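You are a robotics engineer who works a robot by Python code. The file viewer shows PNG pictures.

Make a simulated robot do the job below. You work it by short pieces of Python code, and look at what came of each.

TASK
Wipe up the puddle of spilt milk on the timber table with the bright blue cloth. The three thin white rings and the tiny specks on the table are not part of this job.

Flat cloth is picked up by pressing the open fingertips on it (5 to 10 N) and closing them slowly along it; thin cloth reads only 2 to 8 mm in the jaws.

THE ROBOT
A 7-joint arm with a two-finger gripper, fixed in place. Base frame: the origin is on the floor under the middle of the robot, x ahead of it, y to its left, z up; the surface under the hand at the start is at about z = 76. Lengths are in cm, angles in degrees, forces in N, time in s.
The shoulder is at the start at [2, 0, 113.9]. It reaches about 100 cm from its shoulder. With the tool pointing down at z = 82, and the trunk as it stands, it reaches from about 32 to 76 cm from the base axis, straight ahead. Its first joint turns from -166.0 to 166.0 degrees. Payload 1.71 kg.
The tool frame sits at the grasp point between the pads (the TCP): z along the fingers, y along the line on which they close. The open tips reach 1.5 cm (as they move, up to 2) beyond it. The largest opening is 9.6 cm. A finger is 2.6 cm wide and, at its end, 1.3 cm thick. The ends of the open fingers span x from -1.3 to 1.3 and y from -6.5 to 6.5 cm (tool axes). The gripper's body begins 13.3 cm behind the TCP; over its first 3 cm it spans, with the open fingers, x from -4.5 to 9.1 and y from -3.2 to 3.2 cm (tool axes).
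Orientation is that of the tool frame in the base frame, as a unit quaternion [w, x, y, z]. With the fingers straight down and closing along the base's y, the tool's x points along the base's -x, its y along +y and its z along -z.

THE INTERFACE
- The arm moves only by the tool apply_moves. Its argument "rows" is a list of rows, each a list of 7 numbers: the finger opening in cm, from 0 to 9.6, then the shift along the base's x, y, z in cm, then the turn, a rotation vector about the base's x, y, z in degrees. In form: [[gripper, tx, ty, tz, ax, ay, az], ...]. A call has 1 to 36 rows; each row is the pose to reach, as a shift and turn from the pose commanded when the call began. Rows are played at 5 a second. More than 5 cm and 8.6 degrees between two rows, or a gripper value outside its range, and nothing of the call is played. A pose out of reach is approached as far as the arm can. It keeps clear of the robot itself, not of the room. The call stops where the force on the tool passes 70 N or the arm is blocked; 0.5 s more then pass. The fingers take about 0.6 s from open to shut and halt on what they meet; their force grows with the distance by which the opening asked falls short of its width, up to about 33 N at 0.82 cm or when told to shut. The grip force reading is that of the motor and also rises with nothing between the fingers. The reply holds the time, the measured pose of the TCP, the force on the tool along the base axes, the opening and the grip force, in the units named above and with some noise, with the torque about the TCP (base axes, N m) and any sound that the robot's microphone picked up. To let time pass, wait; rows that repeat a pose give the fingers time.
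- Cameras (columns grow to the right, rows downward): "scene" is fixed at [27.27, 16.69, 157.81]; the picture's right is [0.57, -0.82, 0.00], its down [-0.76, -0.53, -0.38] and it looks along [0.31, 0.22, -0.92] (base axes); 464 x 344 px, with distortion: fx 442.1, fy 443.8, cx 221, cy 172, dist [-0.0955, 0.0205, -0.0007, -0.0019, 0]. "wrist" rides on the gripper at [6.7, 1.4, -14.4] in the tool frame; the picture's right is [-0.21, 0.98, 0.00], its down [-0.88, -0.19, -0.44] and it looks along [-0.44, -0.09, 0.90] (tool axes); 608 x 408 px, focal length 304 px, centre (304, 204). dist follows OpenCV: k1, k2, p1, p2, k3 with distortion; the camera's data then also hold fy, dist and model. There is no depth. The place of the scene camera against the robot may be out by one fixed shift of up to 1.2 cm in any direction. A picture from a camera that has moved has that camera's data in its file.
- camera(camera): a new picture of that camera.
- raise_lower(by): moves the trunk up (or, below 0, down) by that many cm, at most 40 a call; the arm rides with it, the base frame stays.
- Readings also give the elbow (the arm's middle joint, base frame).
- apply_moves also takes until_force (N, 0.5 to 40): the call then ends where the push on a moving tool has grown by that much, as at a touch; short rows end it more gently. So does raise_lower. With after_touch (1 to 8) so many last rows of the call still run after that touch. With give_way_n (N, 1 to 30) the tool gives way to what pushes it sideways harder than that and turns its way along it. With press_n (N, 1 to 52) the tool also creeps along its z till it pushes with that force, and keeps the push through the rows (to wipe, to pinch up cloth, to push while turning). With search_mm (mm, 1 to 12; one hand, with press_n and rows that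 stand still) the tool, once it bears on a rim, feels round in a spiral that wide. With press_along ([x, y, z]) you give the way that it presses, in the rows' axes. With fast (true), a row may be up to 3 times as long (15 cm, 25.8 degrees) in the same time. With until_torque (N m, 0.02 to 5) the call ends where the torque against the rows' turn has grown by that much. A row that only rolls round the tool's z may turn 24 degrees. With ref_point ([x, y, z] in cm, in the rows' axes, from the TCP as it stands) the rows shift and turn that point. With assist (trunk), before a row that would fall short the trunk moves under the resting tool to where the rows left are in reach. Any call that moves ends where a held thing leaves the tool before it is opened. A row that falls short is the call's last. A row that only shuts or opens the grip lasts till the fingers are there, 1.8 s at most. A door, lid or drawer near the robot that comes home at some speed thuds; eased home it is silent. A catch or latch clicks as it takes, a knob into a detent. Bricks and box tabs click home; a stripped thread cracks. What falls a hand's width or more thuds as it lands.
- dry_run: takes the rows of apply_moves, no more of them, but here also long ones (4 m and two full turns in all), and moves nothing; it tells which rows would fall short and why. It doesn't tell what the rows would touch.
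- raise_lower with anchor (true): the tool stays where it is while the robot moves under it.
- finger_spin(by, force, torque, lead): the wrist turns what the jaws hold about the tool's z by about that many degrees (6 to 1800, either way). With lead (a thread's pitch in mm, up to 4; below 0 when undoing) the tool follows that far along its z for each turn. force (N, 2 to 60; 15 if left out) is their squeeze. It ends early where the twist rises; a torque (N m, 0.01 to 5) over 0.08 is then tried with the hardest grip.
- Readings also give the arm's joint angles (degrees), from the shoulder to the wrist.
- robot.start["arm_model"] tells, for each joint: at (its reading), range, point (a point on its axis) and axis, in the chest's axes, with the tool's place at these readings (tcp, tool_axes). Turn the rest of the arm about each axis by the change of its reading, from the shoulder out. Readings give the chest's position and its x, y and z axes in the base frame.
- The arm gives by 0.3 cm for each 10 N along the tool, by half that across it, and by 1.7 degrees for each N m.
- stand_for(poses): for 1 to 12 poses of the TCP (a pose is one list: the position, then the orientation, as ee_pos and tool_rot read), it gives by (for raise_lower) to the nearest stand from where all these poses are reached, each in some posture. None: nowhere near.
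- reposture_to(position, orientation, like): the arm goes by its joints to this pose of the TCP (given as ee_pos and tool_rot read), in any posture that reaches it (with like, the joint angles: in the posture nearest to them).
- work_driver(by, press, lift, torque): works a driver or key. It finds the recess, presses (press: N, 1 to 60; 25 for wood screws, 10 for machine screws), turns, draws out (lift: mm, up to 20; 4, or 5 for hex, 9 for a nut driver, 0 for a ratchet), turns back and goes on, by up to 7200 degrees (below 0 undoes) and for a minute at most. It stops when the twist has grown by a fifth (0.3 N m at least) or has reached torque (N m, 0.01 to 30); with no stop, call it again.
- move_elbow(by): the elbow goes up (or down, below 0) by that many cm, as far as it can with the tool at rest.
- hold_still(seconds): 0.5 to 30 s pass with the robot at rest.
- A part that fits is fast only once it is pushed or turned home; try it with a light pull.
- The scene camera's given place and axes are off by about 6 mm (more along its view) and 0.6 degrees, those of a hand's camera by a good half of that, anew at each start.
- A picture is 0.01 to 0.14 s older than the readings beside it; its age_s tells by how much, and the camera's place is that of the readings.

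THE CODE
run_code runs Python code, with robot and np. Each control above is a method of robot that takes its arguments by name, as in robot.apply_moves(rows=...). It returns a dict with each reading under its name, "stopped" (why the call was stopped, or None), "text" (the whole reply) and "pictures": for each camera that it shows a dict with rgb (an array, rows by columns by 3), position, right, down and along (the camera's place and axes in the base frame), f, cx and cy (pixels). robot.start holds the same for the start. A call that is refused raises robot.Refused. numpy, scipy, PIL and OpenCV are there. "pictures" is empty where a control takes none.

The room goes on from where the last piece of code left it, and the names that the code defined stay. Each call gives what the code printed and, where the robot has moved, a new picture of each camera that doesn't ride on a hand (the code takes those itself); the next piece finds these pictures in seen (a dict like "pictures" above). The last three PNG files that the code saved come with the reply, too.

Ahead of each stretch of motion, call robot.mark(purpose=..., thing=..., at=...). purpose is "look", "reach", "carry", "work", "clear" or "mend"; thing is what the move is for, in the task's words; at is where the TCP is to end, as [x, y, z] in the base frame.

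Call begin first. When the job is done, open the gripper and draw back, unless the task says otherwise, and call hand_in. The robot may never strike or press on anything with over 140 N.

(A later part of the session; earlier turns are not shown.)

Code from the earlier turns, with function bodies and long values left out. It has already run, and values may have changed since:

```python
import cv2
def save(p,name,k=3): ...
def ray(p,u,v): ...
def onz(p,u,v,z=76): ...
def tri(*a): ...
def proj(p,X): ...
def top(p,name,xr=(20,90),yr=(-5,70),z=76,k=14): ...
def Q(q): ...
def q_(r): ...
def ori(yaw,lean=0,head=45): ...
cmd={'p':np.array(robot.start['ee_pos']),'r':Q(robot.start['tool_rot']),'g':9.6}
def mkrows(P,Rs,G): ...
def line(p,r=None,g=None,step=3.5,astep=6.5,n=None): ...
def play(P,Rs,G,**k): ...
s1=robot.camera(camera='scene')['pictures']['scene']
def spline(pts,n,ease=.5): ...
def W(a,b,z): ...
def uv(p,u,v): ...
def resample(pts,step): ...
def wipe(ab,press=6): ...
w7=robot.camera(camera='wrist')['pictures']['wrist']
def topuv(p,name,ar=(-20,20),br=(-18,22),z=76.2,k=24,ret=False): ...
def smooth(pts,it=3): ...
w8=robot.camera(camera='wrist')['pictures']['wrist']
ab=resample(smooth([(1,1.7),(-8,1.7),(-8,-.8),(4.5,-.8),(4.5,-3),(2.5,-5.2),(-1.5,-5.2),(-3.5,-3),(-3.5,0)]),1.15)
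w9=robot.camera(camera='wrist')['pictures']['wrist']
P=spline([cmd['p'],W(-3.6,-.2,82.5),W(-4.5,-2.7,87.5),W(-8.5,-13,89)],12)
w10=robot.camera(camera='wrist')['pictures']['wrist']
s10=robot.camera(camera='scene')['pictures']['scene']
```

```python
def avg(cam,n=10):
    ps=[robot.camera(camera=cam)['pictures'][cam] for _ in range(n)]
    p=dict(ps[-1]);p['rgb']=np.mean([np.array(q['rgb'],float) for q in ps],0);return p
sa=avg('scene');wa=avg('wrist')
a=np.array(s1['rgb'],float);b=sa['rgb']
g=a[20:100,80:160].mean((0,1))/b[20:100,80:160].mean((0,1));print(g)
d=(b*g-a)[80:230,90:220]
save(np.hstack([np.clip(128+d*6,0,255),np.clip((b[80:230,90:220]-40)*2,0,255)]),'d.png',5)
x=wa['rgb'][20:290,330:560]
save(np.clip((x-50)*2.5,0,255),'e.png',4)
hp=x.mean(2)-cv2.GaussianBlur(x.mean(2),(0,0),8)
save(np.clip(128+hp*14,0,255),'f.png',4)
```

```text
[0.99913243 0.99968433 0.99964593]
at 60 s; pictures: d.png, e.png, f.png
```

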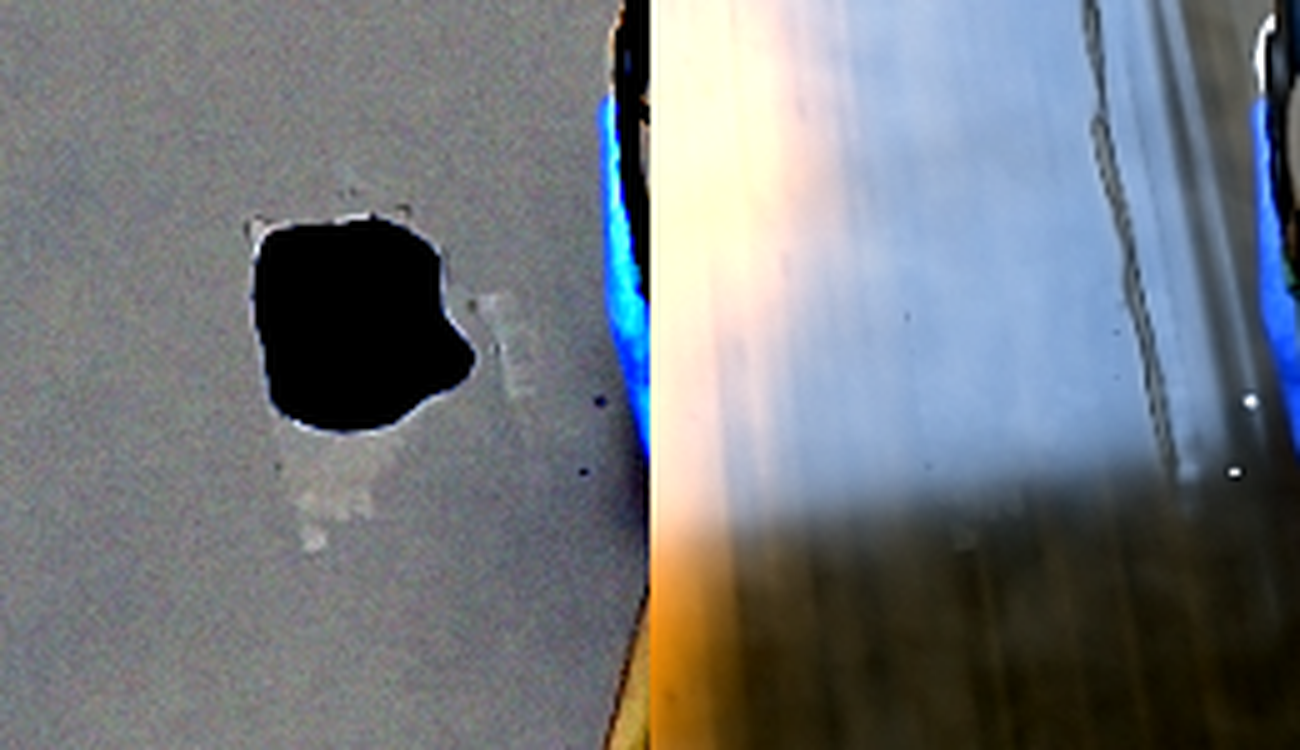

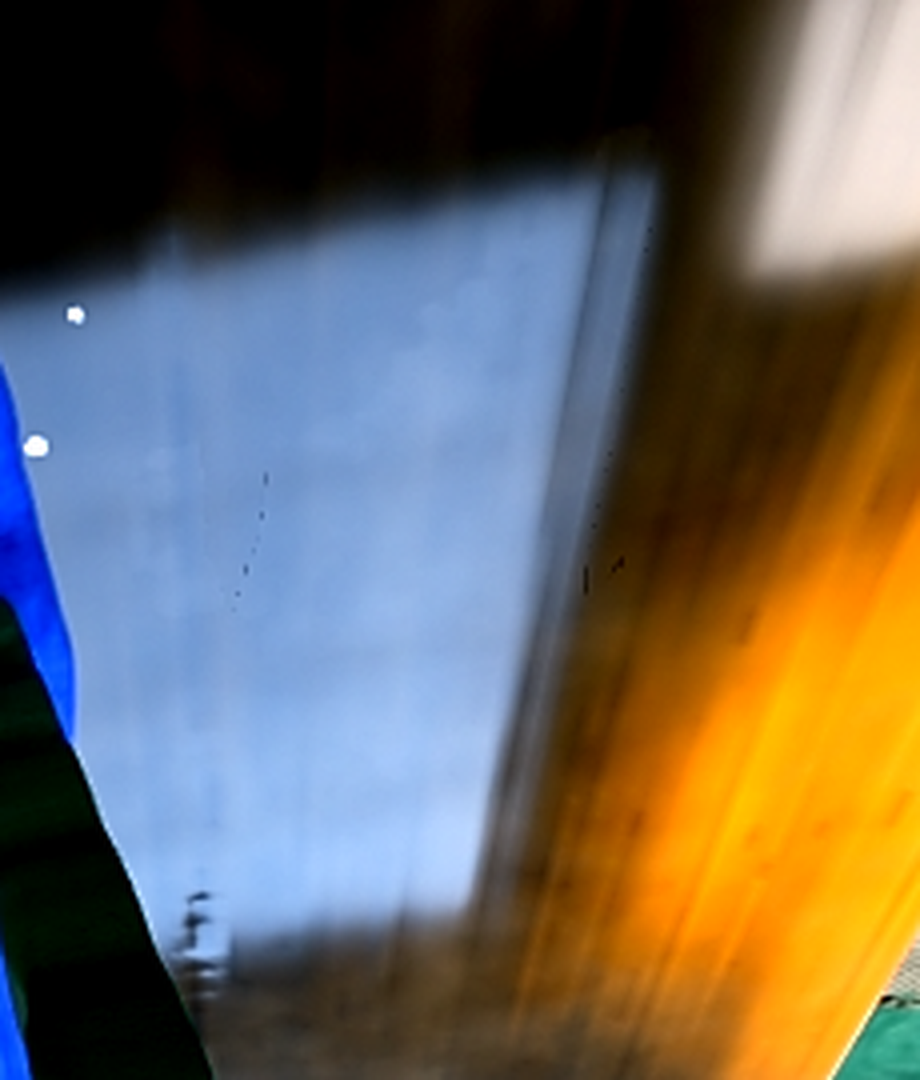

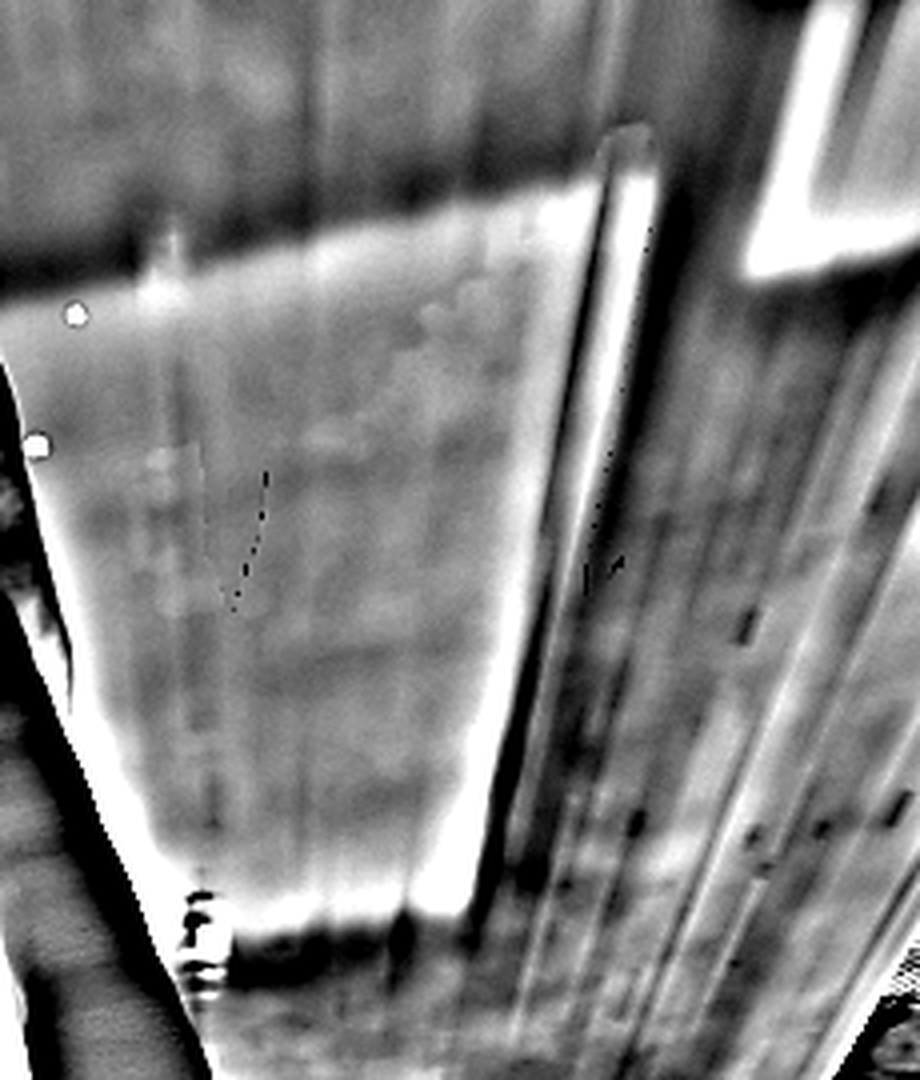

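```python
sb=avg('scene',12)
def rep(b):
    d=(b-a).mean(2)
    return [round(d[y0:y1,x0:x1].mean(),1) for x0,x1,y0,y1 in[(151,155,186,190),(151,164,177,183),(152,166,170,176),(189,195,146,158),(110,130,170,190)]]
print(rep(np.array(s10['rgb'],float)),rep(sa['rgb']),rep(sb['rgb']))
print(a[145,160],a[188,153],a[180,157])
ims=[topuv(p,None,(-13,9),(-10,9),k=18,ret=True) for p in (w7,w9,w10,wa)]
save(np.clip((np.hstack(ims).astype(float)-30)*2,0,255),'e.png',1)
save(np.clip(128+(sb['rgb']-a)[80:230,90:220]*8,0,255),'d.png',5)
```

```text
[np.float64(10.7), np.float64(6.5), np.float64(5.0), np.float64(2.4), np.float64(-0.6)] [np.float64(5.9), np.float64(3.3), np.float64(2.6), np.float64(0.6), np.float64(-0.6)] [np.float64(1.9), np.float64(1.2), np.float64(0.9), np.float64(-0.8), np.float64(-0.6)]
[212. 224. 233.] [59. 60. 56.] [71. 77. 83.]
at 64 s; pictures: e.png, d.png
```

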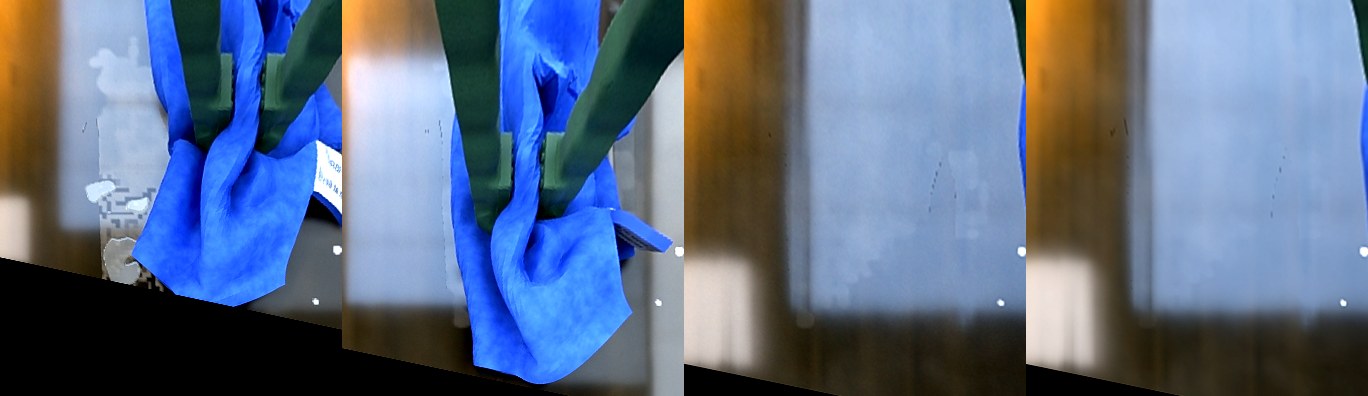

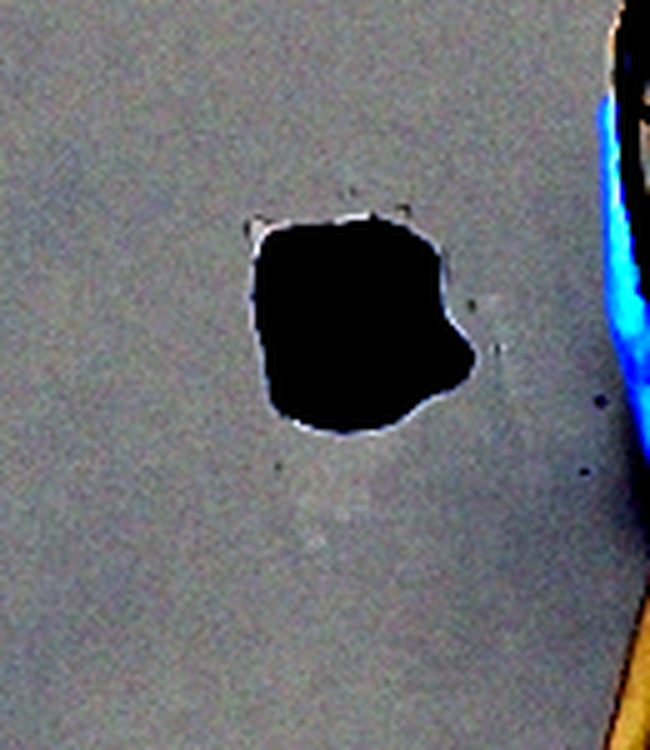

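```python
robot.mark(purpose='carry',thing='bright blue cloth',at=[60,22,78.8])
_,Rs,_=line([60,22,86],ori(-45),0,n=15)
P=spline([cmd['p'],[58.8,28,89.3],[59.85,22.8,87.3],[60,22,83.5],[60,22,80.3]],20)
Rs=Rs+[Rs[-1]]*5
r=play(P,Rs,[0]*20)
r=play(*line([60,22,78.6],step=.5),until_force=3)
if r['stopped']: cmd['p'][2]=r['ee_pos'][2]
w11=robot.camera(camera='wrist')['pictures']['wrist'];save(w11,'w.png',2)
```

```text
time_s: 68.3
ee_pos: [59.95, 21.94, 80.25]
tool_rot: [0.002, 0.385, 0.923, -0.002]
contact_force: [0.1, -0.5, 0.1]
ft_torque: [0.04, 0.02, 0.01]
gripper_width: 0.43
gripper_force: 33.0
joint angles: [-29.3, 60.0, -12.9, 83.0, 17.2, 38.0, 54.4]
elbow: [34.59, 17.21, 130.84]
joints allow a turn about the tool's z of: [140.0, -280.0]
trunk travel left (down, up): [-21.9, 16.7]
chest position: [1.83, -0.02, 113.8]
chest axes: [[0.9999, 0.0, -0.0168], [0.0, 1.0, -0.0001], [0.0168, 0.0001, 0.9999]]
time_s: 70.2
ee_pos: [59.97, 22.16, 78.75]
tool_rot: [0.002, 0.385, 0.923, -0.002]
contact_force: [0.7, 0.3, 2.8]
ft_torque: [-0.01, 0.0, 0.0]
gripper_width: 0.43
gripper_force: 33.0
joint angles: [-29.1, 61.6, -12.6, 82.4, 17.5, 37.0, 54.4]
elbow: [34.72, 17.34, 129.54]
joints allow a turn about the tool's z of: [140.0, -280.0]
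trunk travel left (down, up): [-21.9, 16.7]
chest position: [1.81, -0.03, 113.8]
chest axes: [[0.9999, 0.0, -0.0166], [0.0, 1.0, 0.0], [0.0166, 0.0, 0.9999]]
stopped in row 5: the force on the tool changed by as much as was asked; the commanded pose now lies on the row's line, as far along as the tool got
at 70 s; pictures: scene, w.png
```

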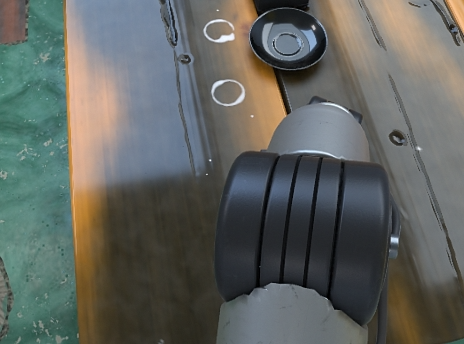

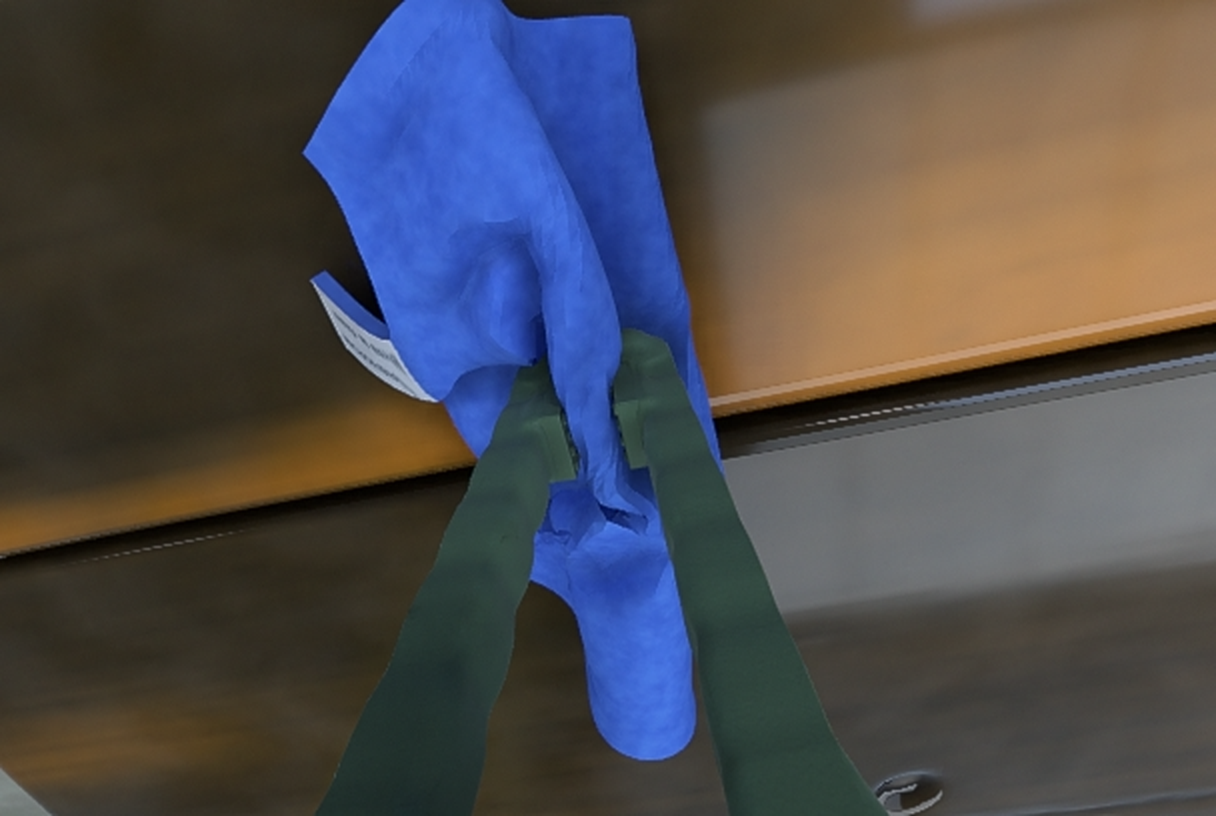

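```python
robot.mark(purpose='clear',thing='bright blue cloth',at=[57,20,98])
z=cmd['p'][2]
P=[np.array(x,float) for x in [[60,22,z],[60,22,z+.7],[60,22,z+2],[60,22,z+4.2],[59.9,21.9,z+7],[59.4,21.6,z+10.2],[58.7,21.1,z+13.4],[57.9,20.6,z+16.2],[57.3,20.2,z+18.2],[57,20,98]]]
r=play(P,[cmd['r']]*len(P),[8]*len(P))
w12=robot.camera(camera='wrist')['pictures']['wrist'];save(w12,'w.png',2)
sc=avg('scene',4);save(sc,'s.png',3);print(rep(sc['rgb']))
top(w12,'tw.png',(42,80),(2,40),k=20)
```

```text
time_s: 73.1
ee_pos: [56.95, 20.01, 98.0]
tool_rot: [0.001, 0.385, 0.923, -0.002]
contact_force: [0.0, -0.3, -0.8]
ft_torque: [-0.03, 0.02, 0.0]
gripper_width: 7.98
gripper_force: 0.2
joint angles: [-31.8, 39.4, -16.7, 91.2, 13.0, 50.5, 55.8]
elbow: [27.05, 14.06, 142.71]
joints allow a turn about the tool's z of: [150.0, -280.0]
trunk travel left (down, up): [-21.9, 16.7]
chest position: [1.82, -0.04, 113.8]
chest axes: [[0.9999, 0.0, -0.0166], [0.0, 1.0, 0.0], [0.0166, 0.0, 0.9999]]
[np.float64(0.3), np.float64(0.3), np.float64(0.3), np.float64(-0.0), np.float64(0.1)]
at 73 s; pictures: scene, w.png, s.png, tw.png
```

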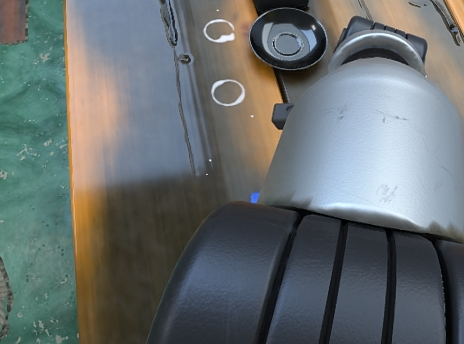

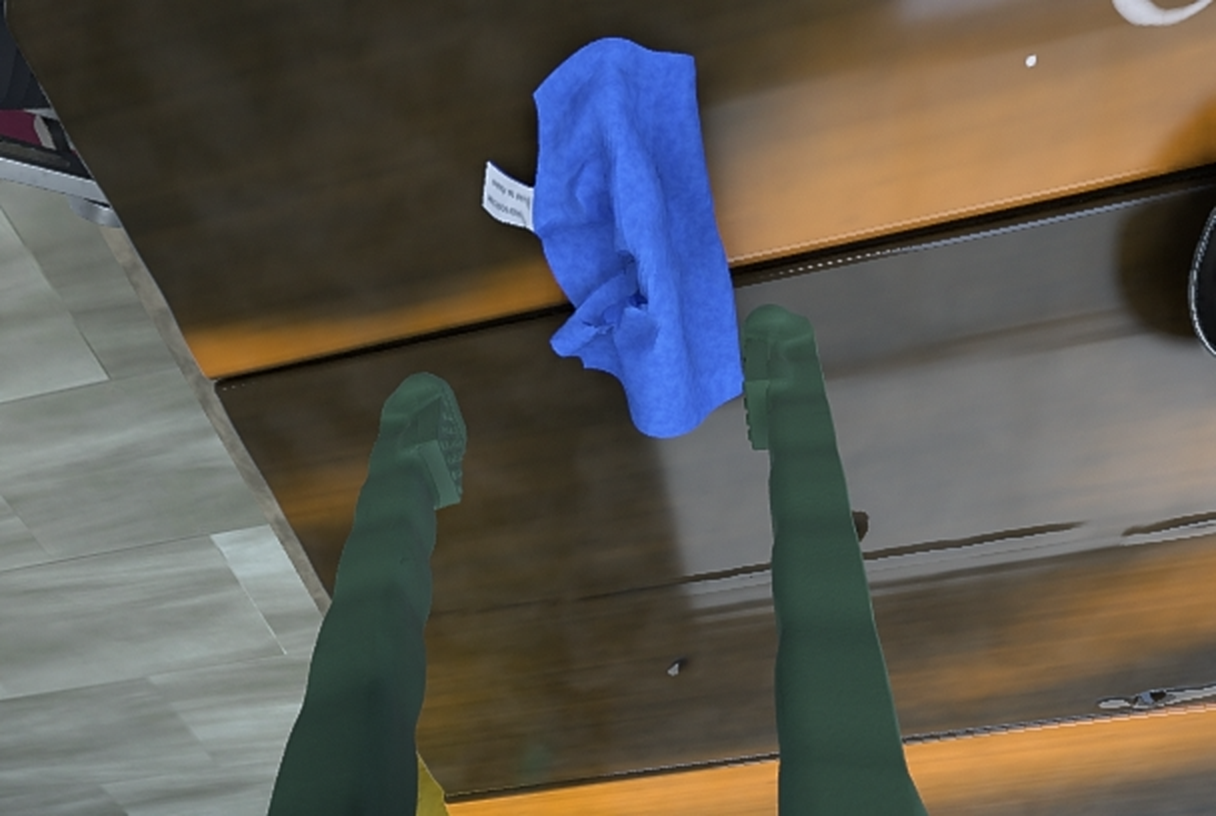

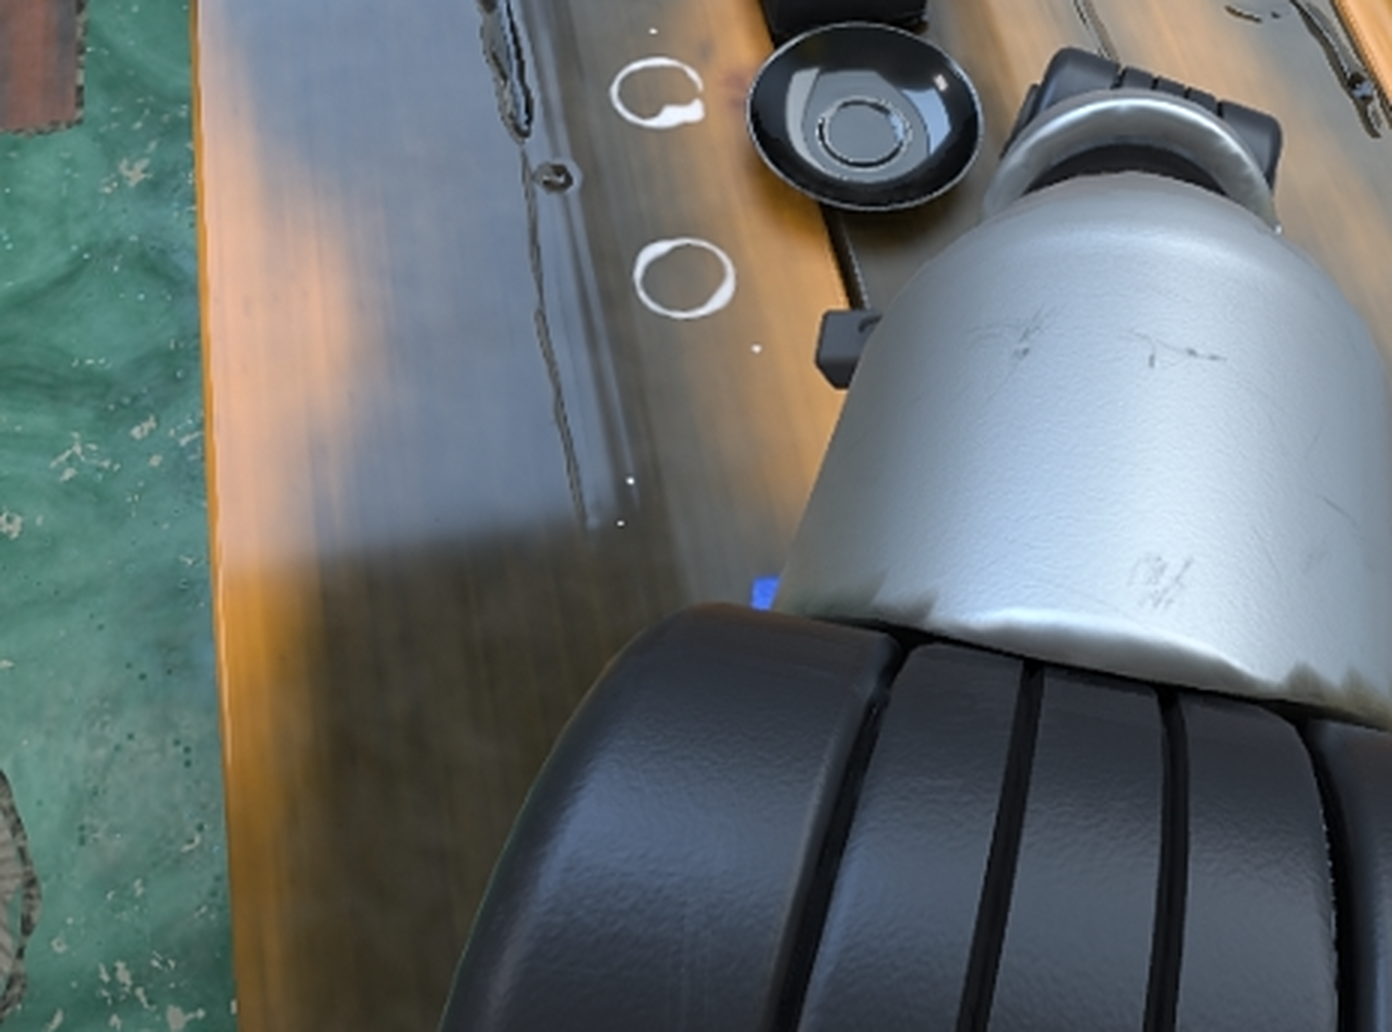

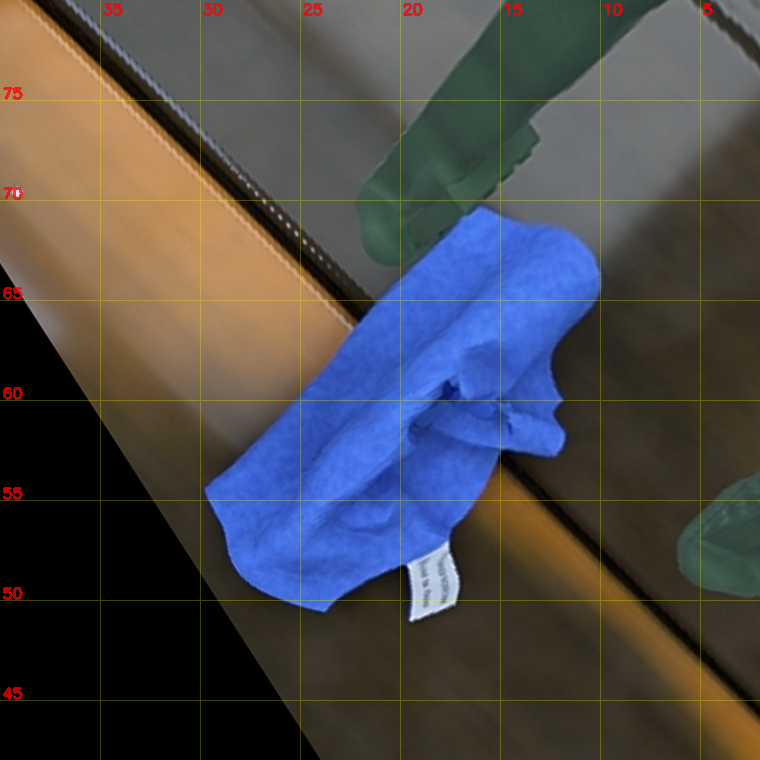

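Request:
hand_in()

```text
Handed in.
```

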